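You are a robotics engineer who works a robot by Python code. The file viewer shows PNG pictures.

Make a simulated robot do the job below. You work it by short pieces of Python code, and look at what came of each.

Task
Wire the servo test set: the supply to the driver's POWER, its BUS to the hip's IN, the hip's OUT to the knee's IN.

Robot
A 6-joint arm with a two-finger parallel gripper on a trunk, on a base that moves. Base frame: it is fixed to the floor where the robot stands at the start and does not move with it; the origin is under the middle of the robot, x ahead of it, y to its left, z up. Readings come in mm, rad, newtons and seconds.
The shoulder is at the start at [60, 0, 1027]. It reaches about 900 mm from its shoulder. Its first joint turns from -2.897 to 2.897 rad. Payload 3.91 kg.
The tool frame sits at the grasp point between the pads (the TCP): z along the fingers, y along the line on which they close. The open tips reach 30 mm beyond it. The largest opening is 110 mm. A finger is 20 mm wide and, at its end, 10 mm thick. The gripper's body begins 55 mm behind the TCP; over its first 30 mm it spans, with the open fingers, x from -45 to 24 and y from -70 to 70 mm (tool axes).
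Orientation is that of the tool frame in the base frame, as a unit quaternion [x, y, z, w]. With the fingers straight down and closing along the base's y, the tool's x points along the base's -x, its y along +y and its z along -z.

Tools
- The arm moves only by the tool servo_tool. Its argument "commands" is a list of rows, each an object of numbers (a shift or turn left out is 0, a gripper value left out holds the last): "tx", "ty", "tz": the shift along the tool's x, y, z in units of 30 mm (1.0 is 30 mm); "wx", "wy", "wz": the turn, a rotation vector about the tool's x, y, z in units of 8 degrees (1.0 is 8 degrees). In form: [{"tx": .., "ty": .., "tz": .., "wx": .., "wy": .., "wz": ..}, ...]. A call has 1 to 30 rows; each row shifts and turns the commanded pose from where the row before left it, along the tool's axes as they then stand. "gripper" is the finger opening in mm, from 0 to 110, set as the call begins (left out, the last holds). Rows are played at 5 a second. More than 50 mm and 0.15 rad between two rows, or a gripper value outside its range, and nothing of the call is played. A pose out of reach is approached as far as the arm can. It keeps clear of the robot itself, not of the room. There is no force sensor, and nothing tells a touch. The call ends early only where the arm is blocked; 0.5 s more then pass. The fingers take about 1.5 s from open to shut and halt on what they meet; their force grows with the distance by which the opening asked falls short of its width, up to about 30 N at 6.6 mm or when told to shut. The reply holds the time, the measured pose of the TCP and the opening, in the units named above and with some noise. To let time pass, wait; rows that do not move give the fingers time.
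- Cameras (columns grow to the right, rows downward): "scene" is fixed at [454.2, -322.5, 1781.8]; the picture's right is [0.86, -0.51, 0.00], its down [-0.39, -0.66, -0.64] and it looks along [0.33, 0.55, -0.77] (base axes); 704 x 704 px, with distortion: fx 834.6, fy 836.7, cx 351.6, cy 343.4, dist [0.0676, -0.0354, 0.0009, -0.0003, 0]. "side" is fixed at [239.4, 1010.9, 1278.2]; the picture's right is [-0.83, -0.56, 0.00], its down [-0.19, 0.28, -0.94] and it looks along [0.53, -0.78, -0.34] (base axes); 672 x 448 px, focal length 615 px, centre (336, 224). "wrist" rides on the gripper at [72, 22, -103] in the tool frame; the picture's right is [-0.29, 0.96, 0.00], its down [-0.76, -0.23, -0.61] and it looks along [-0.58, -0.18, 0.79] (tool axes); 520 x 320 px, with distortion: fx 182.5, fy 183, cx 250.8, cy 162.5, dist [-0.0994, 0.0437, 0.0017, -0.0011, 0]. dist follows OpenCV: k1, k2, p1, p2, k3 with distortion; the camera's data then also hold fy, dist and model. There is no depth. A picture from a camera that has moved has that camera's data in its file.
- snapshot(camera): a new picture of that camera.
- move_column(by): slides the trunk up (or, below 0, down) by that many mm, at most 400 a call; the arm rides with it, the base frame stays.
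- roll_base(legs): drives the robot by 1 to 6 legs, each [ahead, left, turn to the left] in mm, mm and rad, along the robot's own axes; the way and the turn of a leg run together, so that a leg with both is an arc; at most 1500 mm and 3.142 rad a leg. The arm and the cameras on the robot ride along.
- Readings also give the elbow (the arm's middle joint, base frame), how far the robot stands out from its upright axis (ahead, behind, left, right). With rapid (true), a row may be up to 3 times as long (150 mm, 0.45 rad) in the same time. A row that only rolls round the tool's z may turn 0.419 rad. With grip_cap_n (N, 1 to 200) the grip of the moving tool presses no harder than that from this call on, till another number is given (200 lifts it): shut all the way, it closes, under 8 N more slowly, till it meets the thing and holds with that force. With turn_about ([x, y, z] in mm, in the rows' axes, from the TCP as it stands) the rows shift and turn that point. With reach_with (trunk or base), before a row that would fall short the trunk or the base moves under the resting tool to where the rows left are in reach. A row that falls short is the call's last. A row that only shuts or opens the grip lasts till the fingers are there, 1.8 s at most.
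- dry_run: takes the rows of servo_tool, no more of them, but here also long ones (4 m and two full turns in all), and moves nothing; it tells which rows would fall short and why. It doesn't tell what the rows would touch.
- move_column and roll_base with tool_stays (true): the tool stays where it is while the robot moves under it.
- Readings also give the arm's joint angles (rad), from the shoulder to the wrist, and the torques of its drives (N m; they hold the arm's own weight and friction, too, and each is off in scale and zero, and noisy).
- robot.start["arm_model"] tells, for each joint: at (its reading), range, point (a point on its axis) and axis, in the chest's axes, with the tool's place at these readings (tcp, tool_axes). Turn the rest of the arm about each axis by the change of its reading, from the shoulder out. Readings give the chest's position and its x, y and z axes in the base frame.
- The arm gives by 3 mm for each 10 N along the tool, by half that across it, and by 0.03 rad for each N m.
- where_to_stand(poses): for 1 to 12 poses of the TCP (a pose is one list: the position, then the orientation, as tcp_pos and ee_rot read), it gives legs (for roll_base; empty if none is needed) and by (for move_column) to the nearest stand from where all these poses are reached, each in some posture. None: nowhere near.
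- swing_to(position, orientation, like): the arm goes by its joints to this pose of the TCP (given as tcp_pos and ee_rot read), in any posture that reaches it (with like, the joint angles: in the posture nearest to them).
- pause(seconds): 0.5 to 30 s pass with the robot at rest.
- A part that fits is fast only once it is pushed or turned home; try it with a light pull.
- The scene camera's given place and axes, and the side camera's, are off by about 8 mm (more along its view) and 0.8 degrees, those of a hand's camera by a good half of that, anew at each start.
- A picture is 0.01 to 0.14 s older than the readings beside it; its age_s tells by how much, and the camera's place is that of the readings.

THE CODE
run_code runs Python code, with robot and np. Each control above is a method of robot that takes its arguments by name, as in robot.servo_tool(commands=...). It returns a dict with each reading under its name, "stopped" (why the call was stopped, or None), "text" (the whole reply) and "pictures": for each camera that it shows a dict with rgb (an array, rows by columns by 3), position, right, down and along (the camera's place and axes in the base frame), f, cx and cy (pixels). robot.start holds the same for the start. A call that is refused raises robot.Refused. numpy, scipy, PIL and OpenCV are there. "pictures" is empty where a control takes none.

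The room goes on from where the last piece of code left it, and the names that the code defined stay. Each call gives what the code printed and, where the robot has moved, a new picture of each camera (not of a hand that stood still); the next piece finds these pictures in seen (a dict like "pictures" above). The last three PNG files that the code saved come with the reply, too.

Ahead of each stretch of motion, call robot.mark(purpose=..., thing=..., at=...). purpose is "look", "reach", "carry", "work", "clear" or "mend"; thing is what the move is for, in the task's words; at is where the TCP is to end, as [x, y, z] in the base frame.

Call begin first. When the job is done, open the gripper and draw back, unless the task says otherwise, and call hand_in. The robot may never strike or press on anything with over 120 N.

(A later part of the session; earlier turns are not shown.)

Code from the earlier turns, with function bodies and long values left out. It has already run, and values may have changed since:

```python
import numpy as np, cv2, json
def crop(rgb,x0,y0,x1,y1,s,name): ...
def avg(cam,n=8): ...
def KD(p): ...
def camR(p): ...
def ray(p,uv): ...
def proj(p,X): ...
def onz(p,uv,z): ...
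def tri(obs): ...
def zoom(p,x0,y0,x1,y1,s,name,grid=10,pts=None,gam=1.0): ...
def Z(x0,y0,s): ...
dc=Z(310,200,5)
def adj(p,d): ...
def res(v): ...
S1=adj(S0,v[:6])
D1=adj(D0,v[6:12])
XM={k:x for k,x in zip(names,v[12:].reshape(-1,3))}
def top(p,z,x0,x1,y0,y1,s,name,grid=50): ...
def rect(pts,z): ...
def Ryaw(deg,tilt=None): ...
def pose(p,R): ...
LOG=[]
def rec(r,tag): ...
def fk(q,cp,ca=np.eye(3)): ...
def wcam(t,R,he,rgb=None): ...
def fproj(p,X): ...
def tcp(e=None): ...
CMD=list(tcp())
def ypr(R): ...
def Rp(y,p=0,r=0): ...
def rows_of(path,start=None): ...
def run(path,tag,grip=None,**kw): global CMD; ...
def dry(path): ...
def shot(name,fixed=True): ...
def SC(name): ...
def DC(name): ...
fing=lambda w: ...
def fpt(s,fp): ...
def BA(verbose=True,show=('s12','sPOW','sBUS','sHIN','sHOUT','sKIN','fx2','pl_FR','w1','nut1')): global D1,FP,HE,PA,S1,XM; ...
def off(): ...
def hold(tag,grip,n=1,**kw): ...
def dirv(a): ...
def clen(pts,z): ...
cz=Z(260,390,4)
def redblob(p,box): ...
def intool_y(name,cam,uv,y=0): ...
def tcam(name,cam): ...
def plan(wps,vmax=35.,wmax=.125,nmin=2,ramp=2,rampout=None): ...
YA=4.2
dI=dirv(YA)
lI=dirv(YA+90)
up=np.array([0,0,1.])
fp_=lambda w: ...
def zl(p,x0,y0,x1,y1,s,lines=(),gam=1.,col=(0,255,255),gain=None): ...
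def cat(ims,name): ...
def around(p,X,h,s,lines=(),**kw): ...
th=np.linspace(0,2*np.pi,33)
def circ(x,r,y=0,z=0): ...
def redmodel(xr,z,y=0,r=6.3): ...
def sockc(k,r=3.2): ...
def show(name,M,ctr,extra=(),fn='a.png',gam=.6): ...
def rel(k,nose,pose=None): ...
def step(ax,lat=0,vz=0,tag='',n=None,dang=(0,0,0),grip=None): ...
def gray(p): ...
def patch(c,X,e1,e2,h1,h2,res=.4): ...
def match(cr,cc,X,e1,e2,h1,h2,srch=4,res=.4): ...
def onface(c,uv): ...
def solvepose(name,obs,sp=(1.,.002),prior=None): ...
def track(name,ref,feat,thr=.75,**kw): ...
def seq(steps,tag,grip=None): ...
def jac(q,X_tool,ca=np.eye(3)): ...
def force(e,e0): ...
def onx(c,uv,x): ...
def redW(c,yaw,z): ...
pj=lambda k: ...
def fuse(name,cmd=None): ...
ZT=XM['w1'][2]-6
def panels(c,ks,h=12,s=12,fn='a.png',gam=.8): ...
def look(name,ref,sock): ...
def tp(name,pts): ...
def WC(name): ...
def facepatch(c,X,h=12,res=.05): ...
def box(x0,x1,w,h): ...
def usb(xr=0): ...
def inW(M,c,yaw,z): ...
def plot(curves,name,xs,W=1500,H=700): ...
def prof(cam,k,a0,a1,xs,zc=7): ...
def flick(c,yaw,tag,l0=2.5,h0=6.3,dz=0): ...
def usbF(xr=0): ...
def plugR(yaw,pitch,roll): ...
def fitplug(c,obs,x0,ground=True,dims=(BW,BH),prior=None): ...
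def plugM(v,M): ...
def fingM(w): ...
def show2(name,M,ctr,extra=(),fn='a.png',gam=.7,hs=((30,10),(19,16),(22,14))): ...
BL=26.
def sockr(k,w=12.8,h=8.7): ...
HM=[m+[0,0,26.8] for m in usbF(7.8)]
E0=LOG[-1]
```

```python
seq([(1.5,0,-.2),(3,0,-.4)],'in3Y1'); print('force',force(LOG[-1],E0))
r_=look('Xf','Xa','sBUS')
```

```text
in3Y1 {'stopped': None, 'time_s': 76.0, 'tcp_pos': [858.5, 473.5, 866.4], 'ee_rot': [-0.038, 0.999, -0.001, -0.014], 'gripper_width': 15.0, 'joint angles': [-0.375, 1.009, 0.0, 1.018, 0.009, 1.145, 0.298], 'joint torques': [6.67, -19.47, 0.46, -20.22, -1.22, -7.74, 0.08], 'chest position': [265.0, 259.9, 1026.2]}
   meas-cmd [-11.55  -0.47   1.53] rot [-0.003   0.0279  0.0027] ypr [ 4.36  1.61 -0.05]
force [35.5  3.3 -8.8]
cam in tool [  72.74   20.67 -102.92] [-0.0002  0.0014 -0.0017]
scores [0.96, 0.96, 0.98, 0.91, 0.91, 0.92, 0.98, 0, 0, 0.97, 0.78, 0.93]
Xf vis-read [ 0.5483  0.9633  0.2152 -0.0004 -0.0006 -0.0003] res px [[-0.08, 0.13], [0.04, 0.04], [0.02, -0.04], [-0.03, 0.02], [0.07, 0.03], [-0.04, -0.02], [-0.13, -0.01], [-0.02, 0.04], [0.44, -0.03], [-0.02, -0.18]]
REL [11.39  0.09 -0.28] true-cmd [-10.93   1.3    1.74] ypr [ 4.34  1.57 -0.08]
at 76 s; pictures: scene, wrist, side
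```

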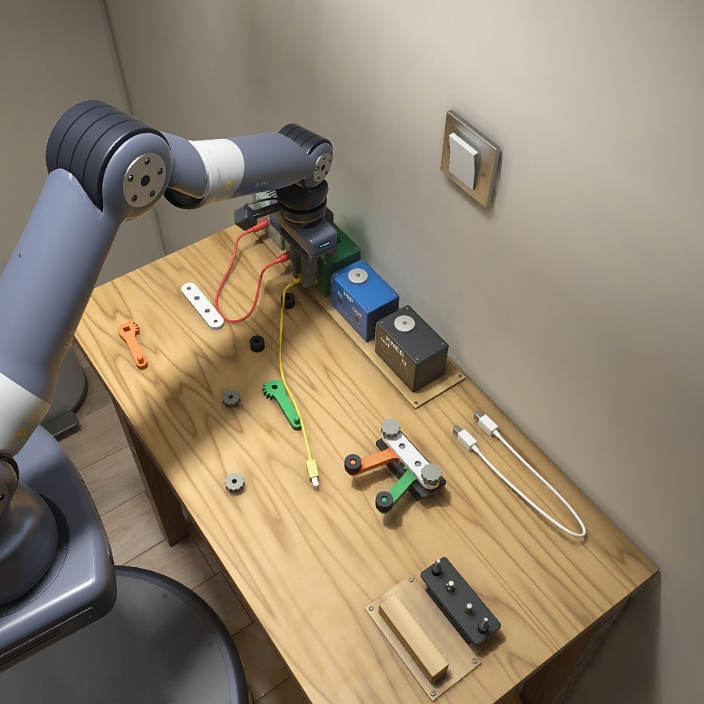

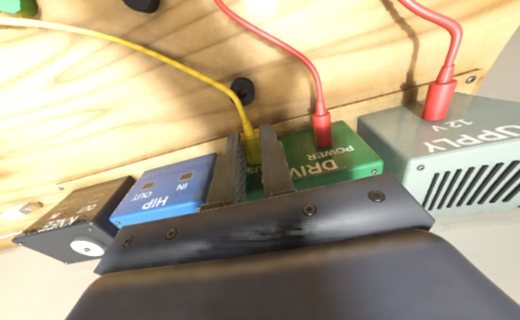

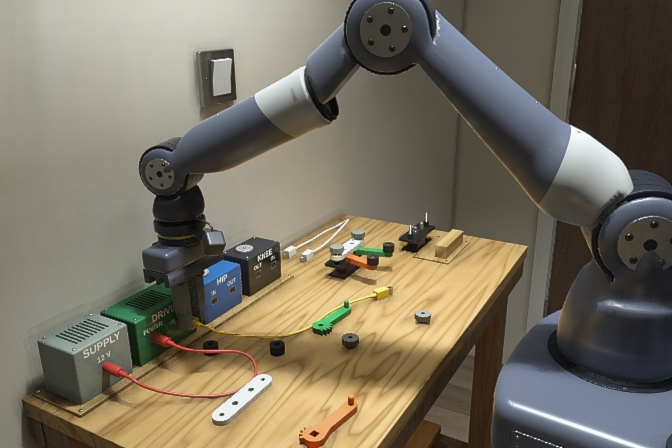

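```python
seq([(-4,.1,.2),(-8,.2,.4),(-11,.3,.6),(-12.6,.3,.7)],'pullY1'); print('force',force(LOG[-1],E0))
r_=look('Xg','Xa','sBUS')
Xf=onz(S1,(312.5,471),807); print(Xf)
cat([around(SC('Xg'),Xf,22,14),around(DC('Xg'),Xf,16,19)],'a.png')
top(SC('Xg'),803,620,900,100,520,3.5,'b.png',grid=20)
```

```text
pullY1 {'stopped': None, 'time_s': 77.4, 'tcp_pos': [857.7, 474.1, 865.7], 'ee_rot': [-0.038, 0.999, 0.0, 0.001], 'gripper_width': 15.0, 'joint angles': [-0.38, 0.981, 0.0, 1.07, 0.0, 1.087, 0.309], 'joint torques': [-1.21, -19.11, 0.19, -6.22, 0.21, 1.53, 0.14], 'chest position': [269.1, 261.2, 1026.5]}
   meas-cmd [0.24 0.76 0.13] rot [ 0.0001 -0.002   0.0027] ypr [ 4.36 -0.11 -0.  ]
force [-7.1  1.3  2.9]
cam in tool [  72.65   20.49 -103.45] [ 0.0003 -0.0005  0.0022]
scores [0.98, 0.96, 0.98, 0.92, 0.94, 0.94, 0.97, 0, 0, 0.97, 0.73, 0.96]
Xg vis-read [ 0.4384  0.1786  0.1738  0.0011  0.0004 -0.0013] res px [[-0.04, 0.07], [-0.06, 0.07], [0.08, -0.07], [0.0, -0.01], [-0.01, 0.01], [0.07, 0.01], [-0.11, -0.01], [0.07, 0.01], [-0.0, -0.08]]
REL [11.26  0.01 -0.15] true-cmd [0.74 0.88 0.3 ] ypr [ 4.28 -0.1   0.06]
[709.39778023 185.42232856 807.        ]
at 77 s; pictures: scene, wrist, side, a.png, b.png
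```

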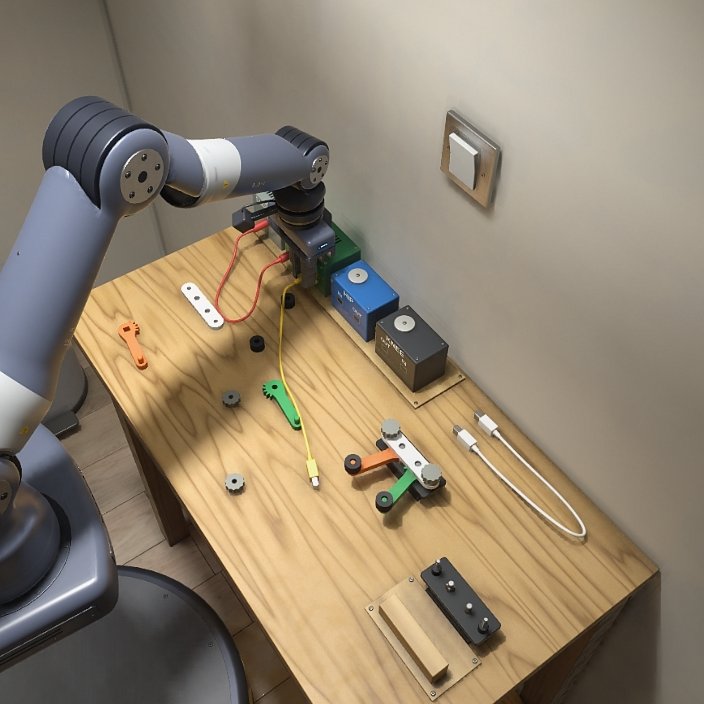

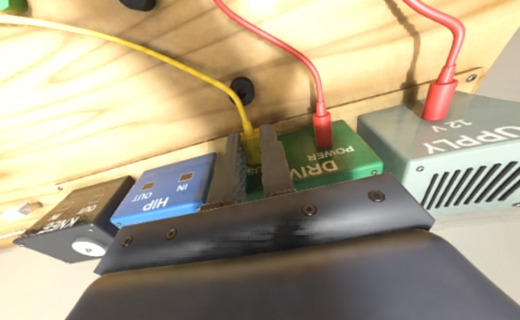

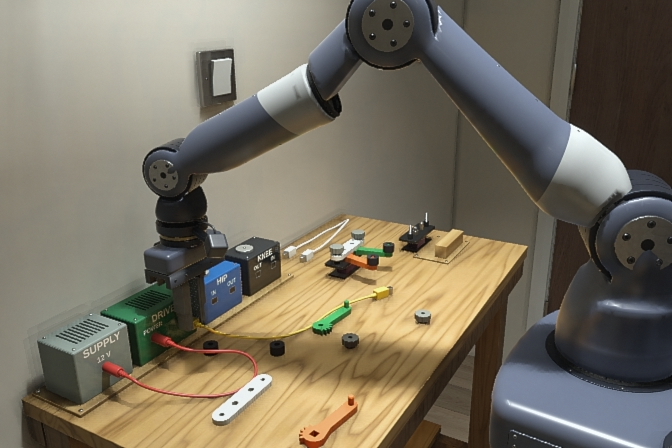

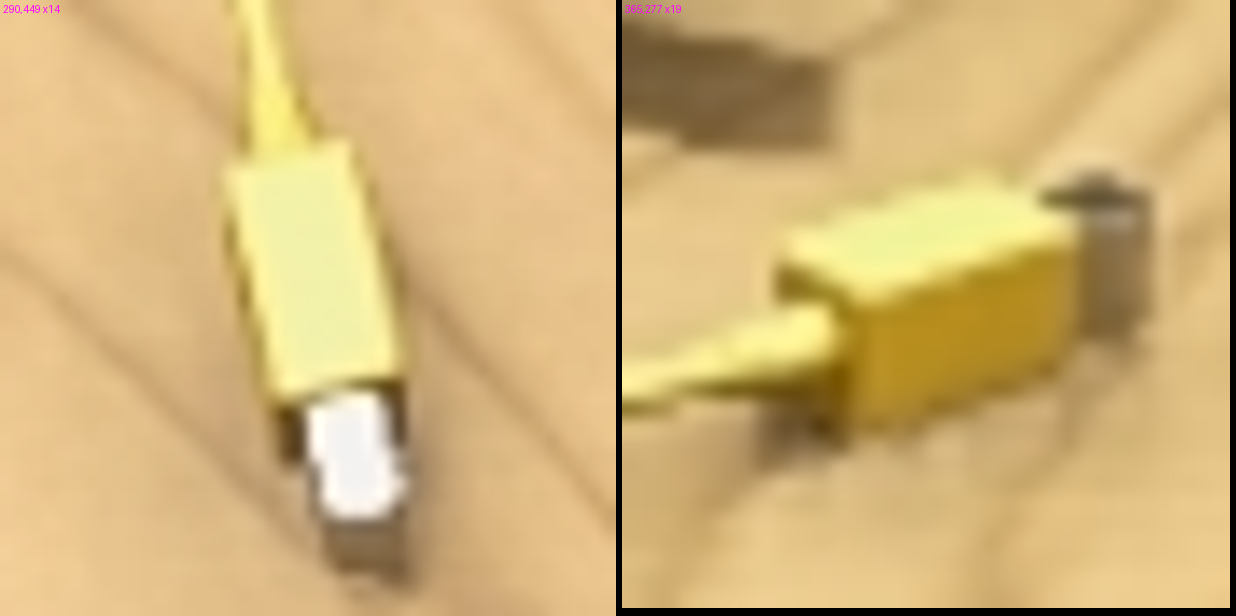

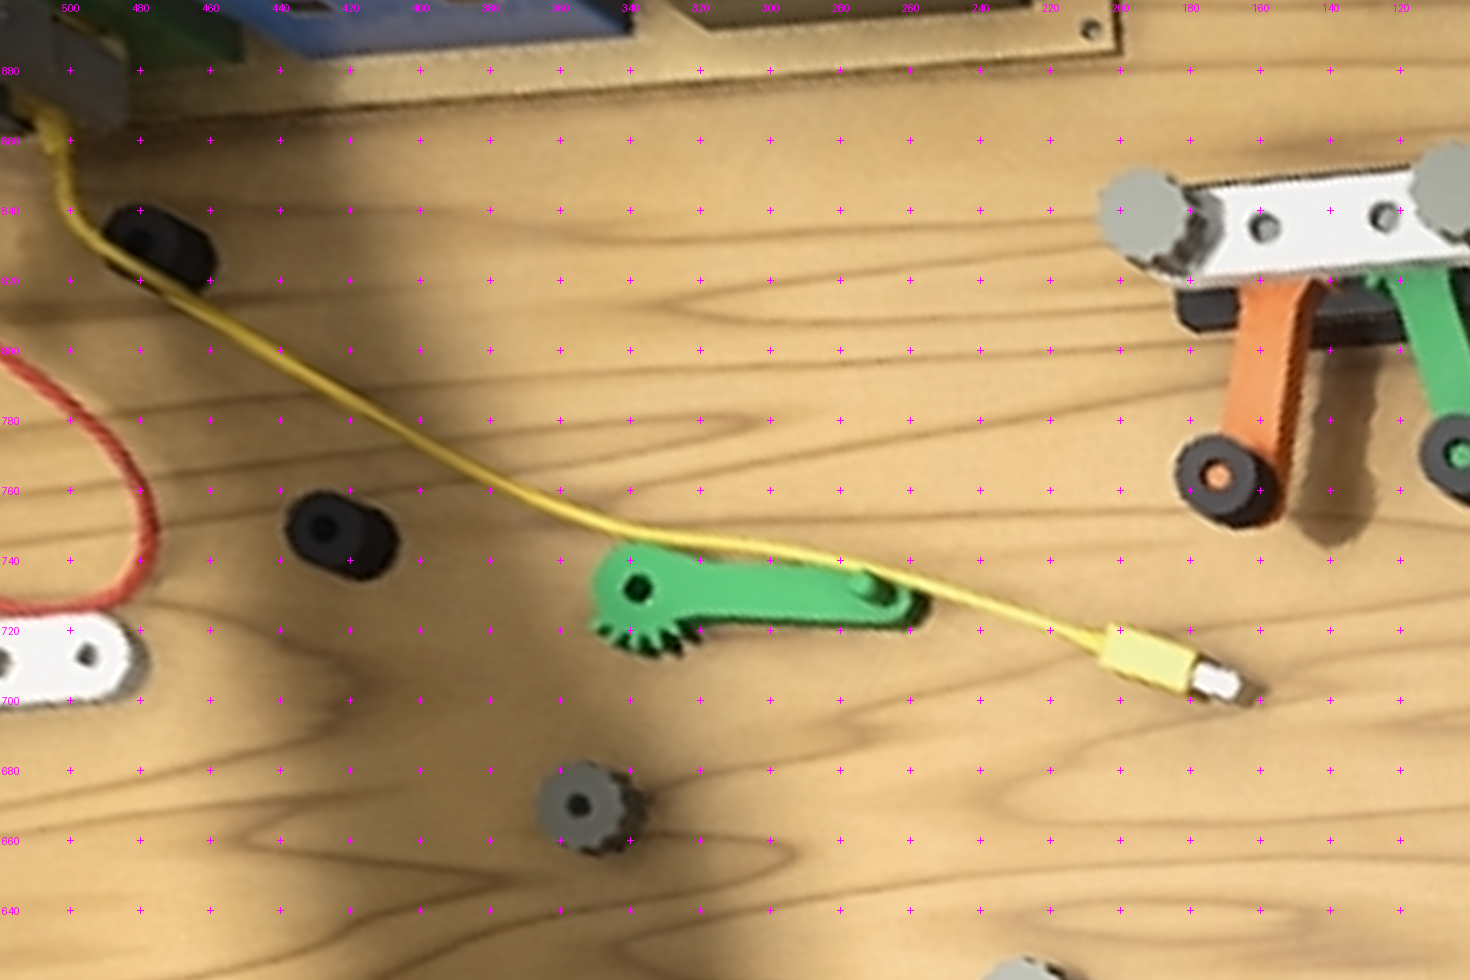

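```python
BW,BH=12.,15.
s4=Z(290,449,14)
Q=np.array([onz(S1,s4(*q),ZT+BH) for q in[(226,168),(348,140),(402,374),(277,400)]]); cB=Q.mean(0); d=Q[2]+Q[3]-Q[0]-Q[1]; yaw=np.degrees(np.arctan2(d[1],d[0])); print(cB,yaw)
Xr,e=tri([(S1,cz(372,288)),(D1,dc(314,285))]); print('orange roller',Xr,e,'lateral',(Xr-cB)@dirv(yaw+90),'along',(Xr-cB)@dirv(yaw))
g=np.r_[cB[:2],0]-2*dirv(yaw)-2*dirv(yaw+90); g[2]=ZT+30+28
robot.mark(purpose='clear',thing="yellow plug in the driver's BUS",at=[848,465,915])
hold('relY1',24)
robot.mark(purpose='reach',thing='yellow bus lead, second plug',at=[float(g[0]),float(g[1]),ZT+33])
p=CMD[0].copy()
path=plan([(p+[-1,0,22],YA),(p+[-15,-22,52],0),([775,320,925],-50),(g+[4,12,28],yaw+4),(g,yaw)],vmax=40,rampout=3); dry(path)
run(path,'preY2')
shot('Xh'); fuse('Xh',CMD)
c=WC('Xh'); M=inW(usb(BL/2),cB,yaw,ZT+BH/2)
cat([zl(c,200,85,330,175,7,M+[[Xr]],gam=.8),around(DC('Xh'),XM['sBUS']-12*dI,18,17,[XM['sBUS']+(-m[:,:1])*dI+m[:,1:2]*lI+m[:,2:3]*up for m in usbF(26.5)])],'a.png')
```

```text
[708.755866   185.4452574  815.94130384] -108.42341233834898
orange roller [748.83148925 147.44423279 851.97789786] [0.2, 0.2] lateral 50.031345409874966 along 23.387986805532687
relY1 {'stopped': None, 'time_s': 78.6, 'tcp_pos': [857.3, 473.9, 866.0], 'ee_rot': [-0.038, 0.999, 0.0, 0.001], 'gripper_width': 23.8, 'joint angles': [-0.38, 0.981, 0.0, 1.072, 0.0, 1.086, 0.309], 'joint torques': [1.47, -18.97, 0.16, -8.54, -0.08, 0.19, 0.1], 'chest position': [268.7, 261.3, 1026.5]}
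   meas-cmd [-0.16  0.56  0.43] ypr [ 4.36 -0.11 -0.  ]
20 every row is in reach
preY2 {'stopped': None, 'time_s': 83.7, 'tcp_pos': [705.9, 188.4, 859.0], 'ee_rot': [0.81, 0.586, 0.0, -0.001], 'gripper_width': 23.8, 'joint angles': [0.19, 0.627, 0.0, 1.805, 0.003, 0.71, 1.702], 'joint torques': [0.02, -12.38, 0.47, -6.26, -0.09, 0.04, 0.13], 'chest position': [268.0, 259.7, 1027.4]}
   meas-cmd [-1.59  0.43  0.06] rot [0.0016 0.0012 0.0033] ypr [-108.23    0.07   -0.09]
cam in tool [  71.32   21.65 -104.55] [-0.0006  0.0007  0.0025]
at 84 s; pictures: scene, wrist, side, a.png
```

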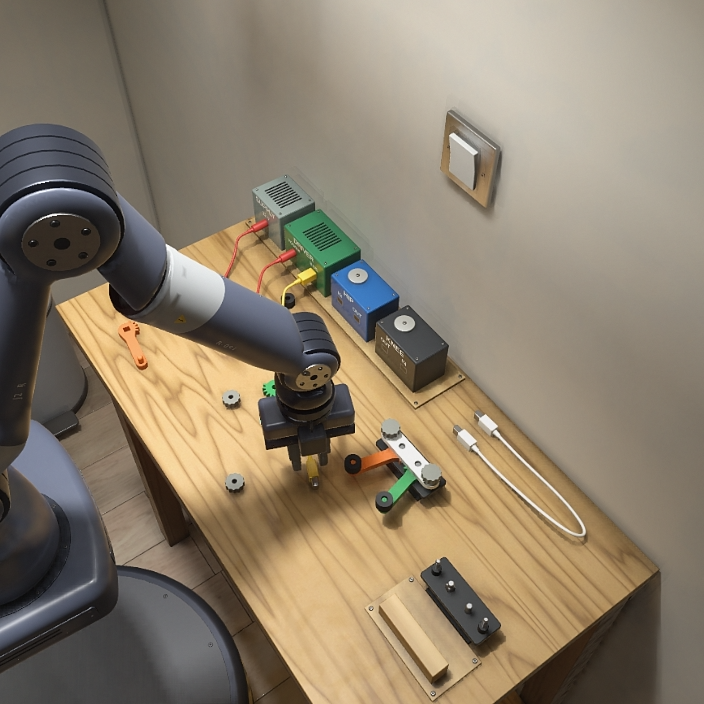

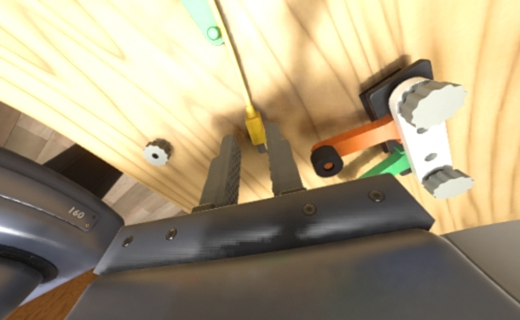

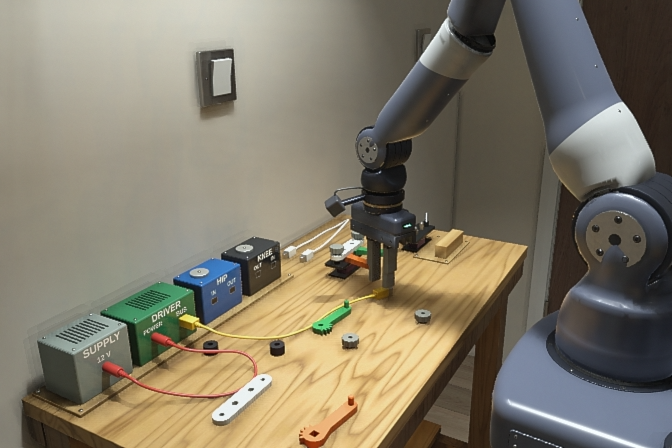

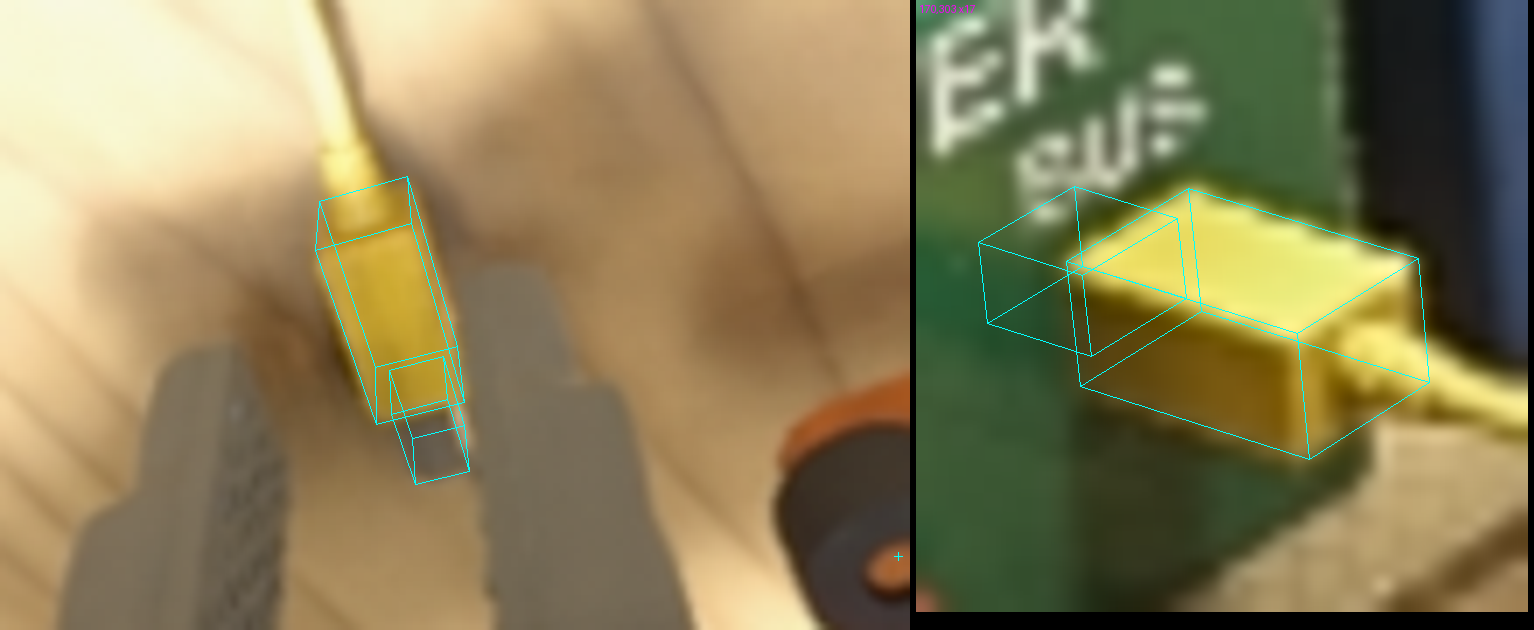

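```python
dB,lB=dirv(yaw),dirv(yaw+90)
def frame(X): return np.round([(X-cB)@dB,(X-cB)@lB,X[2]-ZT],1)
ring=lambda C,r:C+r*np.c_[np.cos(th),np.sin(th),0*th]
L=[ring(Xr-[0,0,1],10),ring(Xr-[0,0,13],10)]+[np.array([np.r_[cB[:2],z]+6*dB+a*lB for a in(20,55)]) for z in(832,840)]
zl(c,295,100,420,190,10,L,gam=.8).save('a.png')
for z in(832,840): print(z,[frame(onz(c,q,z)) for q in[(313,146),(330,139),(360,127)]])
```

```text
832 [array([18.2, 44.4, 31.1]), array([15.3, 58.7, 31.1]), array([10.7, 82.8, 31.1])]
840 [array([12.4, 42.8, 39.1]), array([ 9.6, 56.2, 39.1]), array([ 5.4, 78.8, 39.1])]
at 84 s; pictures: a.png
```

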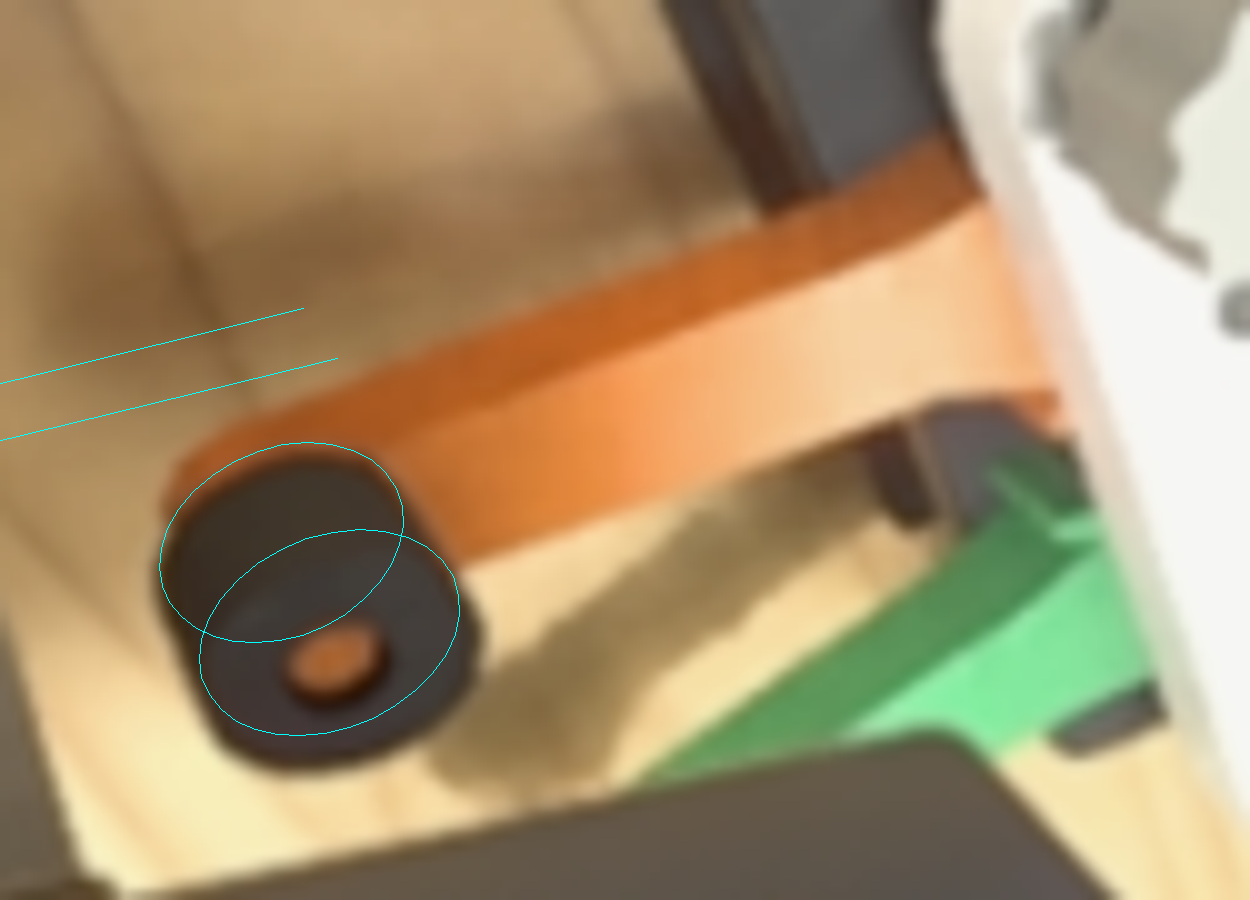

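```python
def flick(c,yaw,tag,l0=3.5,back=3.5,sgn=1,prof=((2.5,8.8),(5.5,12),(8.5,14.7),(11.5,16.3),(14.5,17.1),(18,17.4),(22,17.4))):
    l=sgn*dirv(yaw+90); b=np.r_[c[:2],ZT+30]-back*dirv(yaw)+l0*l; R=Rp(yaw); p=CMD[0].copy(); b0=b+7.5*up
    pts=[p+(b0-p)*np.array([min(1,2*f),min(1,2*f),f]) for f in(.3,.7,1.)]+[b+a*l+z*up for a,z in prof]
    robot.mark(purpose='work',thing=tag[1],at=[float(x) for x in pts[-1]])
    return run([(q,R) for q in pts],tag[0])
flick(cB,yaw,('flickY3','yellow bus plug, roll it flat to match the socket'))
shot('Xi'); fuse('Xi',CMD); c=WC('Xi')
M=inW(usbF(BL/2),cB+18*lB,yaw,ZT+BW/2)
cat([zl(c,200,95,300,185,8,M,gam=.8),zl(c,200,95,300,185,8,gam=.8)],'a.png')
cat([around(SC('Xi'),cB+18*lB-8*up,22,14,M),around(DC('Xi'),cB+18*lB-8*up,16,19,M)],'b.png')
```

```text
flickY3 {'stopped': None, 'time_s': 86.0, 'tcp_pos': [733.4, 181.0, 850.1], 'ee_rot': [0.81, 0.586, 0.0, -0.001], 'gripper_width': 23.8, 'joint angles': [0.195, 0.698, 0.0, 1.71, 0.003, 0.733, 1.695], 'joint torques': [1.06, -13.53, 0.1, -5.58, -0.06, 0.23, 0.09], 'chest position': [268.2, 259.7, 1027.4]}
   meas-cmd [-0.66  0.29  1.76] rot [0.0016 0.0012 0.0033] ypr [-108.23    0.07   -0.09]
cam in tool [  71.2    21.59 -102.95] [0.0001 0.0023 0.0009]
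at 86 s; pictures: scene, wrist, side, a.png, b.png
```

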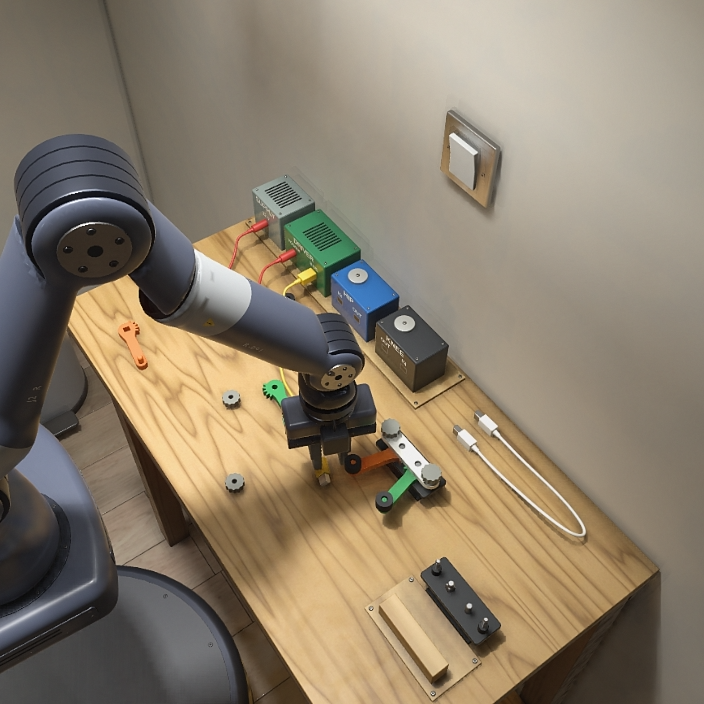

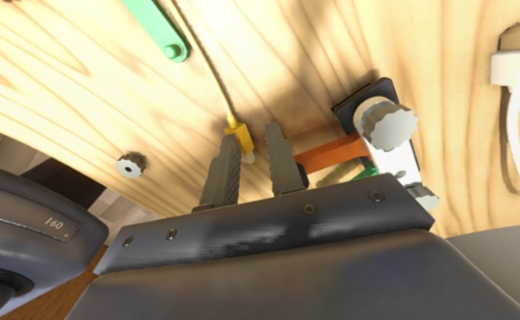

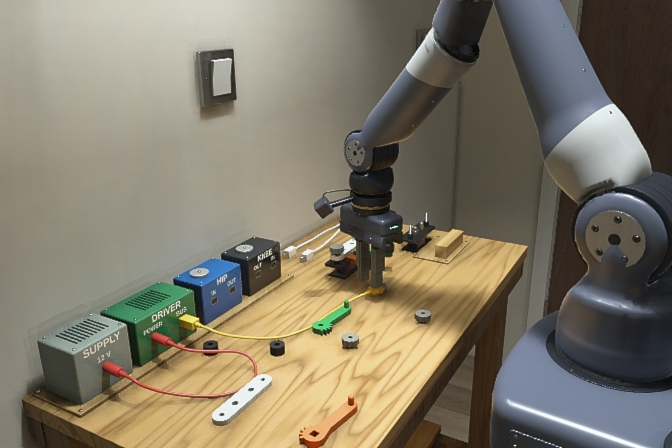

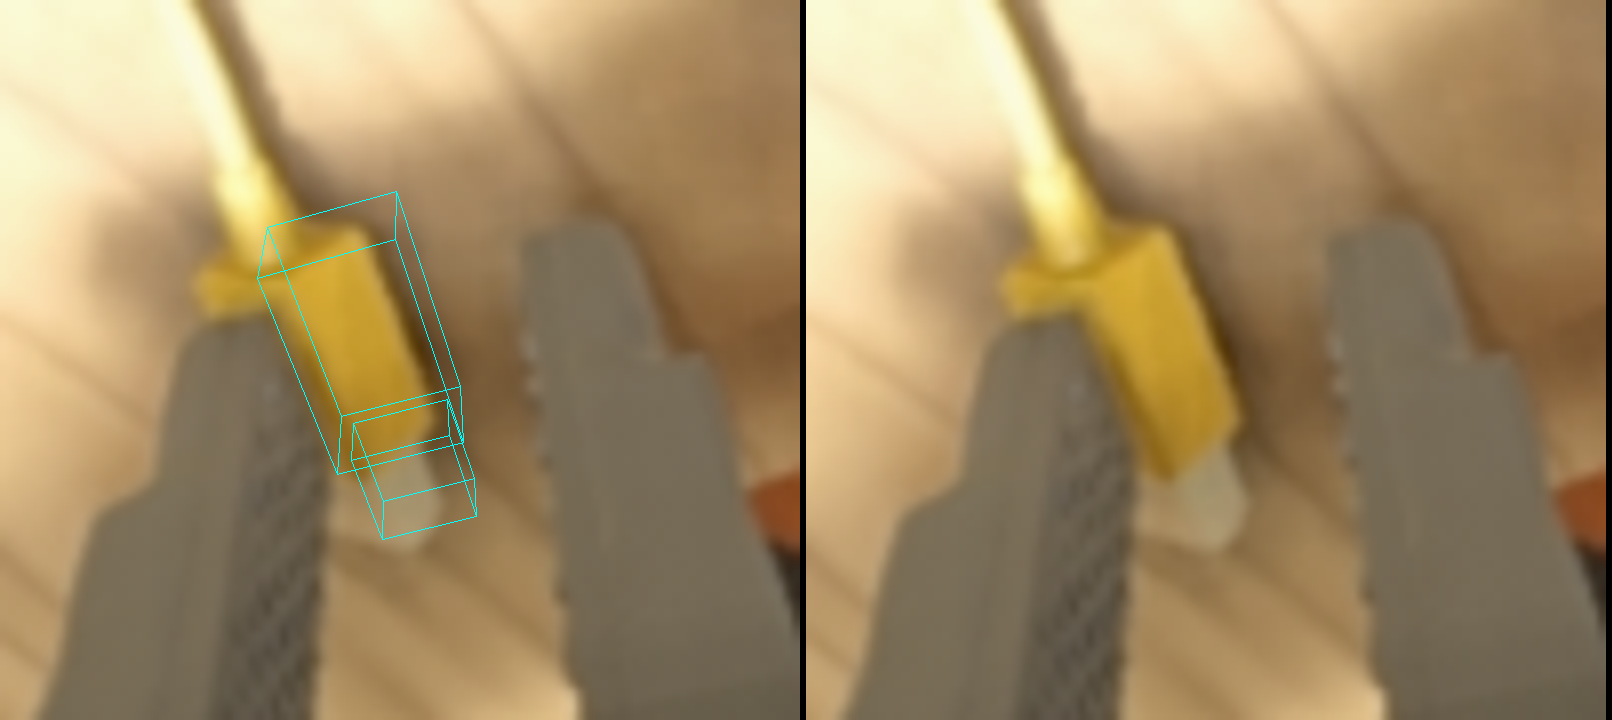

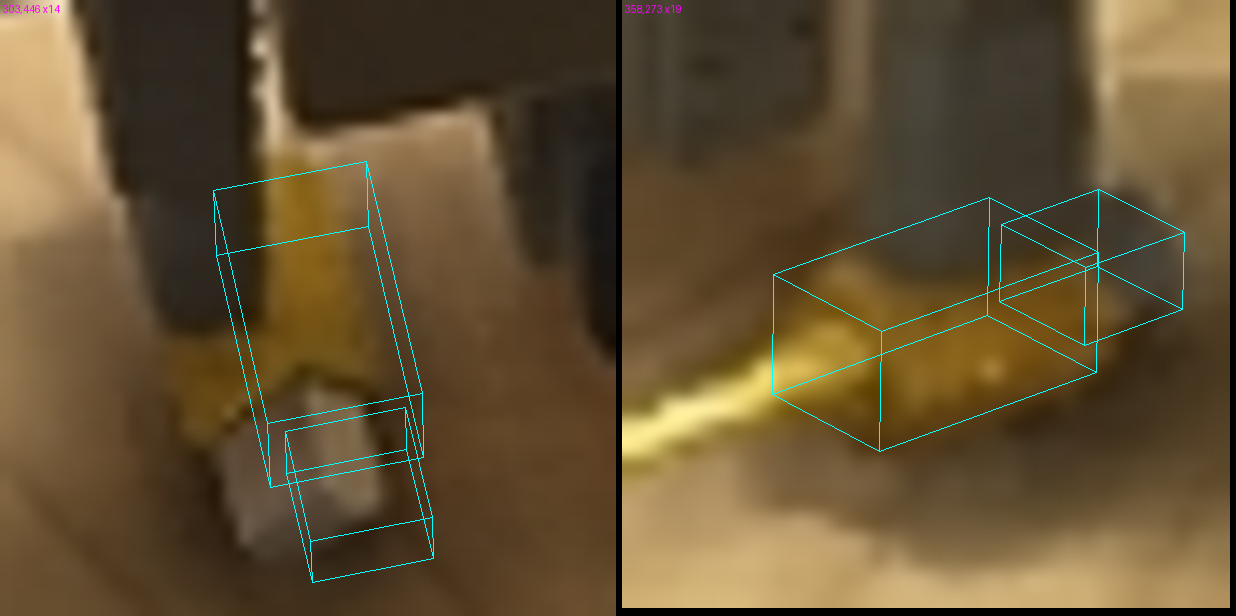

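```python
hx,hy,hz=BL/2-.4,BW/2-.3,BH/2-.3
q3=Z(200,95,8); s5=Z(303,446,14)
obs=[(c,[-hx,-hy,-hz],q3(194,283)),(c,[-hx,hy,hz],q3(360,227)),(c,[hx,-hy,hz],q3(365,483)),(c,[hx,hy,hz],q3(438,423)),(S1,[hx,-hy,-hz],s5(203,452)),(S1,[hx,-hy,hz],s5(303,367)),(S1,[hx,hy,hz],s5(383,400))]
v=fitplug(c,obs,np.r_[722,183,810,-106,0,-45])
M=plugM(v,usb(BL/2)); Rv=plugR(*v[3:6])
T=tp('Xi',[[10,-12.4,29.8],[-10,-12.4,29.8],[0,-22,29.8]]); print('tip',[frame(x) for x in T],'plug frame',Rv.inv().apply(T-v[:3]).round(1))
print('corners',[frame(v[:3]+Rv.apply([0,a*6,b*7.5])) for a,b in[(-1,-1),(-1,1),(1,1),(1,-1)]])
cat([zl(c,210,105,280,175,9,M,gam=.8),around(SC('Xi'),v[:3],20,15,M+[tp('Xi',m) for m in fingM(23.8)],gam=.7),around(DC('Xi'),v[:3],15,20,M+[tp('Xi',m) for m in fingM(23.8)],gam=.7)],'a.png')
```

```text
[ 721.21  182.31  809.77 -106.05   -0.3   -48.5 ] res [ 0.6 -1.4 -1.3  1.2  1.2  0.6 -1.5  0.2 -0.4 -0.8  1.1  0.4  0.9 -0.5 -1.  -0.2]
tip [array([-13.1,  12.7,  18.8]), array([ 6.9, 12.8, 18.8]), array([-3.1,  3.2, 18.8])] plug frame [[-12.1  -7.2   7. ]
 [  7.9  -7.6   6.3]
 [ -2.5 -13.8  -0.5]]
corners [array([-0.6,  3.2,  8.4]), array([-1.1, 14.4, 18.3]), array([-1.4, 22.4,  9.3]), array([-0.8, 11.2, -0.6])]
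at 86 s; pictures: a.png
```

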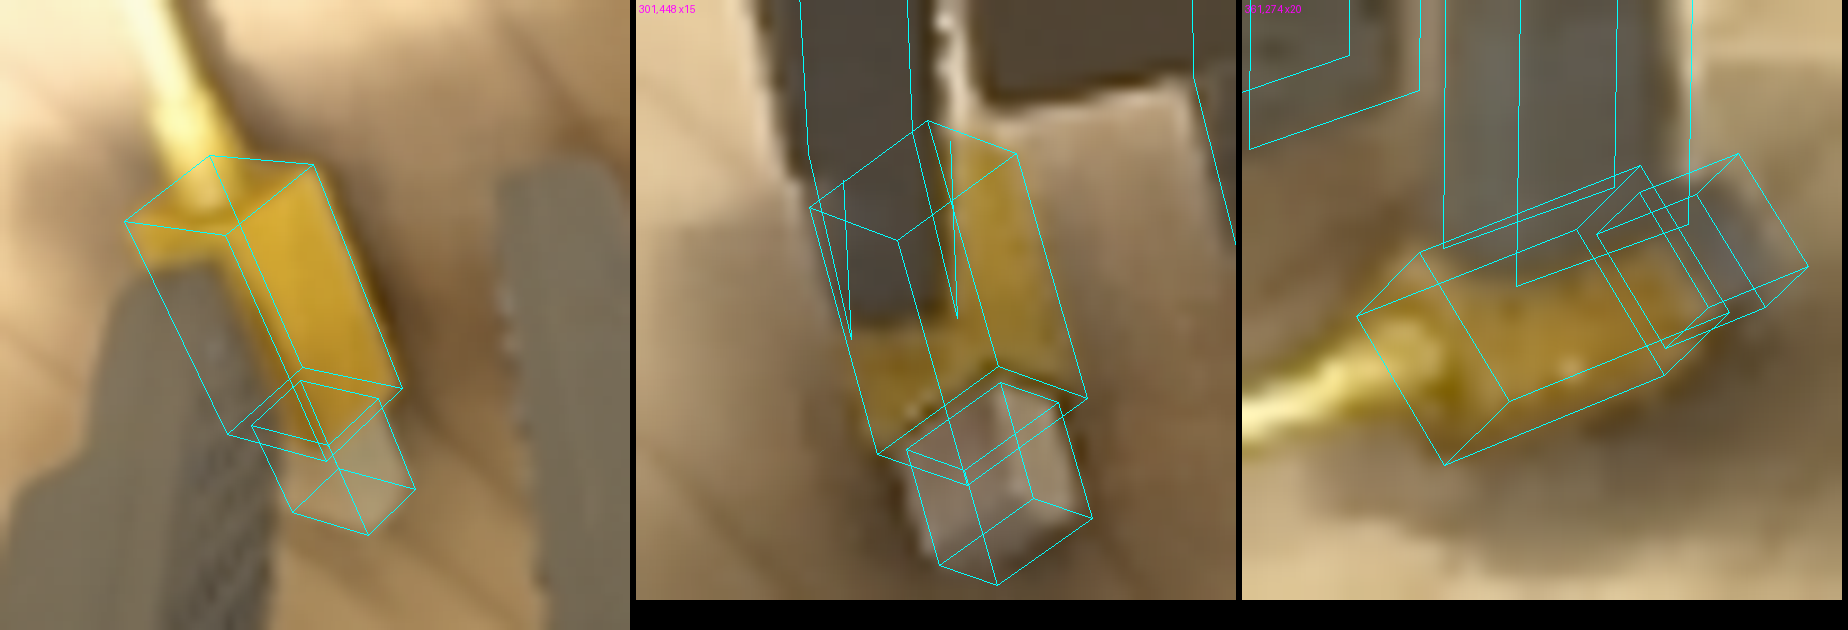

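```python
p=CMD[0].copy()
robot.mark(purpose='work',thing='yellow bus plug, roll it flat to match the socket',at=[float(x) for x in p+10*lB-4.9*up])
run([(p+a*lB+z*up,CMD[1]) for a,z in[(2.5,-1.3),(5,-2.6),(7.5,-3.8),(10,-4.9)]],'flickY4')
shot('Xj'); fuse('Xj',CMD); c=WC('Xj')
M=inW(usbF(BL/2),cB+18.7*lB-1*dB,-106,ZT+BW/2); FM=[tp('Xj',m) for m in fingM(23.8)]; X=cB+18*lB-8*up
cat([zl(c,205,105,275,175,9,M,gam=.8),around(SC('Xj'),X,20,15,M+FM,gam=.7),around(DC('Xj'),X,15,20,M+FM,gam=.7)],'a.png')
cat([zl(c,205,105,275,175,9,gam=.8),around(SC('Xj'),X,20,15,gam=.7),around(DC('Xj'),X,15,20,gam=.7)],'b.png')
```

```text
flickY4 {'stopped': None, 'time_s': 87.3, 'tcp_pos': [741.6, 178.2, 843.5], 'ee_rot': [0.81, 0.586, 0.0, -0.001], 'gripper_width': 23.8, 'joint angles': [0.199, 0.726, 0.0, 1.679, 0.003, 0.737, 1.691], 'joint torques': [1.76, -14.82, 0.18, -6.31, -0.14, 0.23, 0.07], 'chest position': [268.1, 259.7, 1027.4]}
   meas-cmd [-1.94  0.65  0.06] rot [0.0016 0.0012 0.0033] ypr [-108.23    0.07   -0.09]
cam in tool [  69.65   21.99 -103.55] [-0.0007  0.0017 -0.0011]
at 87 s; pictures: scene, wrist, side, a.png, b.png
```

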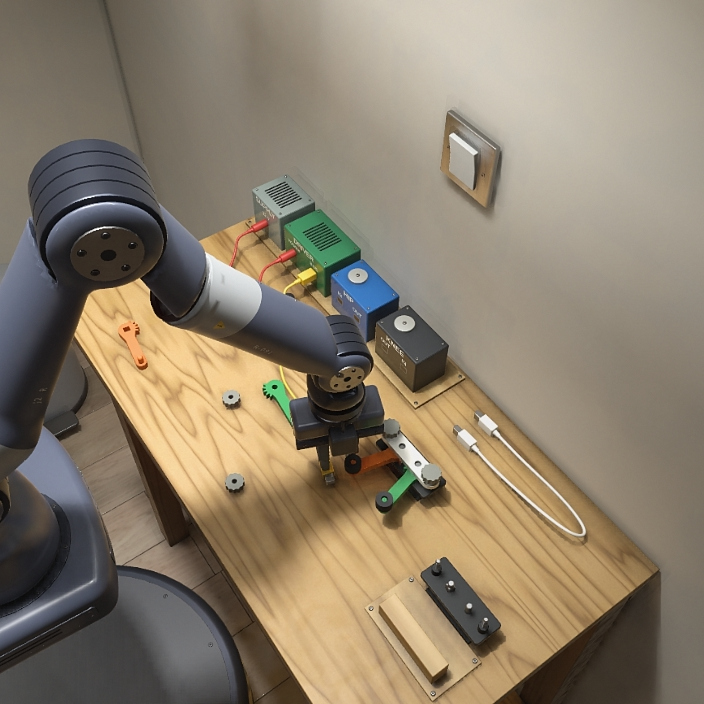

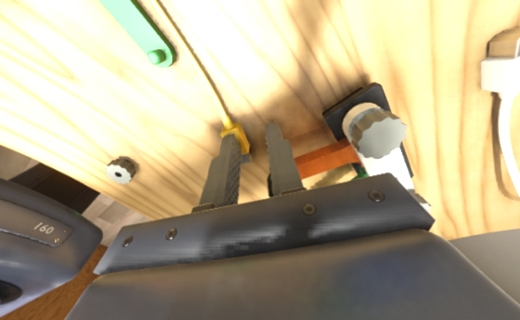

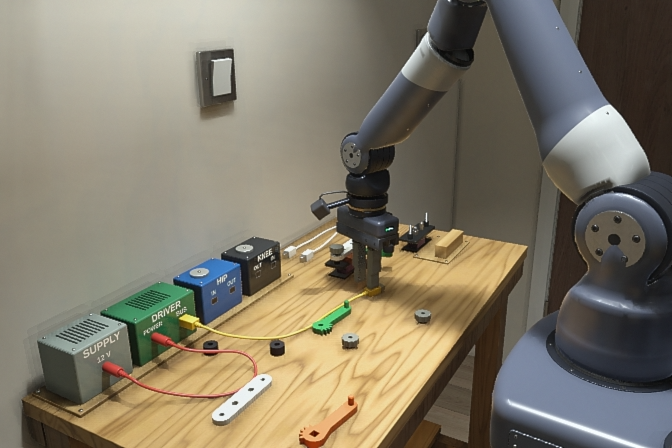

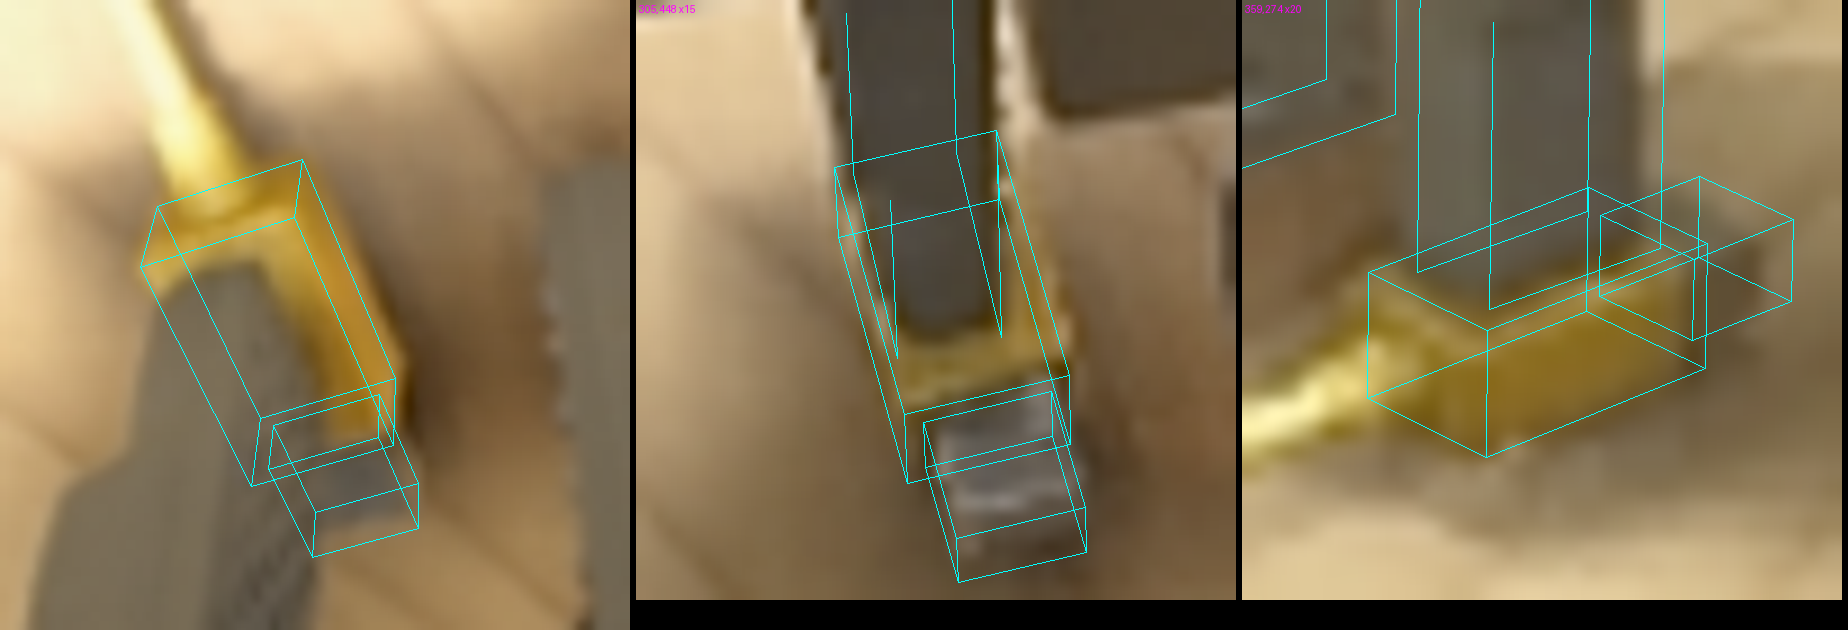

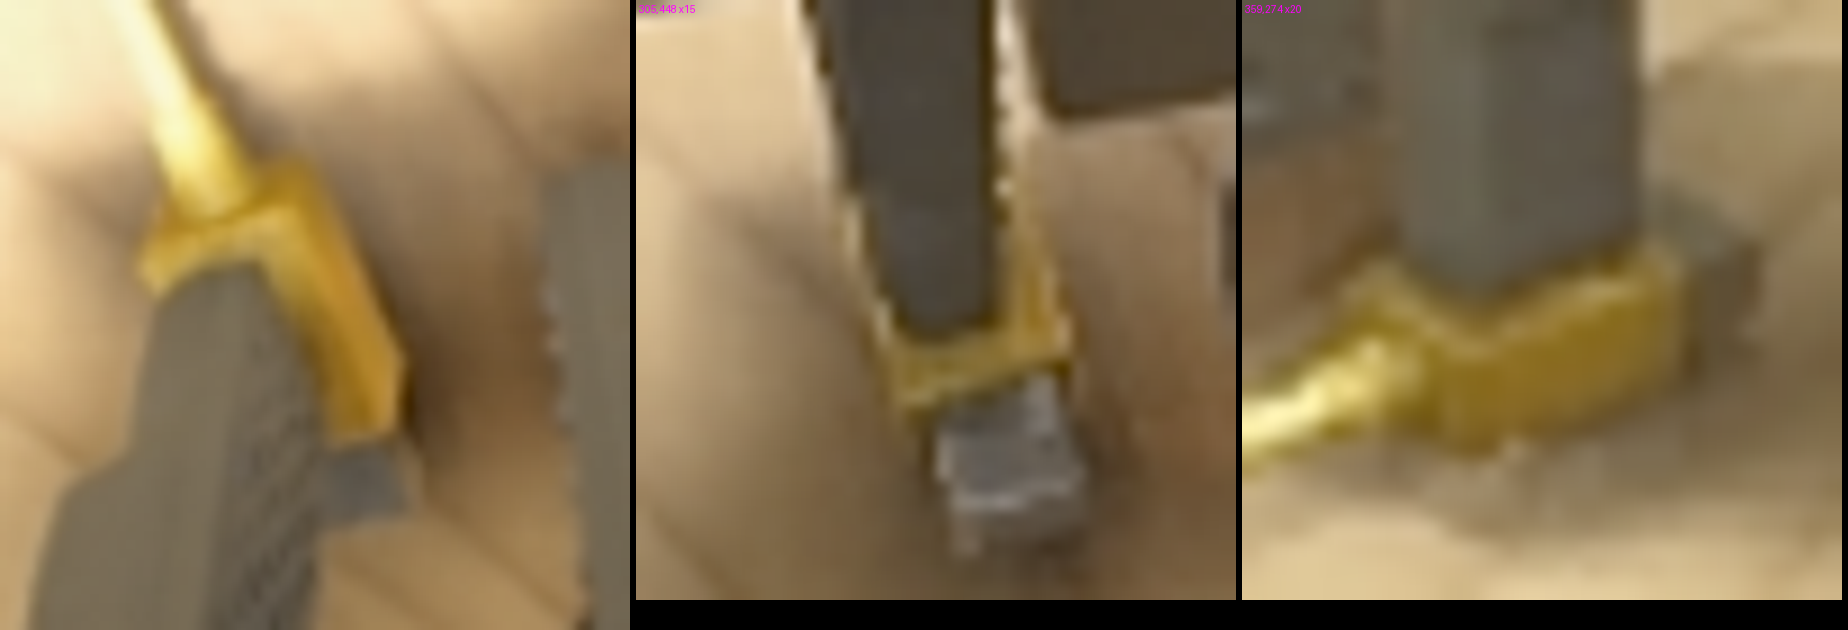

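```python
fy,fz=BH/2-.3,BW/2-.3; q4=Z(205,105,9); s6=Z(305,448,15); d6=Z(359,274,20)
obs=[(c,[-hx,-fy,fz],q4(139,266)),(c,[-hx,fy,fz],q4(292,203)),(c,[-hx,fy,-fz],q4(308,158)),(c,[hx,fy,-fz],q4(406,357)),(c,[hx,fy,fz],q4(392,428)),
(S1,[hx,-fy,fz],s6(898-636,408)),(S1,[hx,fy,fz],s6(1073-636,357)),(D1,[-hx,-fy,-fz],d6(1472-1242,458)),(D1,[-hx,-fy,fz],d6(1472-1242,345)),(D1,[hx,-fy,fz],d6(1680-1242,265)),(D1,[hx,-fy,-fz],d6(1683-1242,370)),(D1,[-hx,fy,fz],d6(1350-1242,280))]
v=fitplug(c,obs,np.r_[727,181,807,-106,0,0],ground=False)
M=plugM(v,usbF(BL/2)); Rv=plugR(*v[3:6])
T=tp('Xj',[[10,-12.4,29.8],[-10,-12.4,29.8]]); print('tip',[frame(x) for x in T],'plug frame',Rv.inv().apply(T-v[:3]).round(1))
print('corners',[frame(v[:3]+Rv.apply([0,a*7.5,b*6])) for a,b in[(-1,-1),(-1,1),(1,1),(1,-1)]])
cat([zl(c,205,105,275,175,9,M,gam=.8),around(SC('Xj'),X,20,15,M,gam=.7),around(DC('Xj'),X,15,20,M,gam=.7)],'a.png')
zoom(DC('Xj'),170,270,400,360,7,'b.png')
```

```text
[ 728.    181.36  806.6  -104.26    0.7     3.97] res [ 1.5 -2.6 -0.9  2.  -1.2 -2.1 -1.3  1.4  0.4  0.1  2.8 -0.2 -0.4  0.4 -0.1  0.1  1.  -0.5  0.9 -1.  -0.7  0.4  1.5 -0.5]
tip [array([-12.5,  22. ,  13. ]), array([ 7.5, 22.1, 12.9])] plug frame [[-10.2   3.7   6.9]
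 [  9.7   2.3   7.2]]
corners [array([-1.8, 12.5, -0.8]), array([-1.6, 11.7, 11.1]), array([-2.6, 26.6, 12.2]), array([-2.8, 27.4,  0.2])]
at 87 s; pictures: a.png, b.png
```

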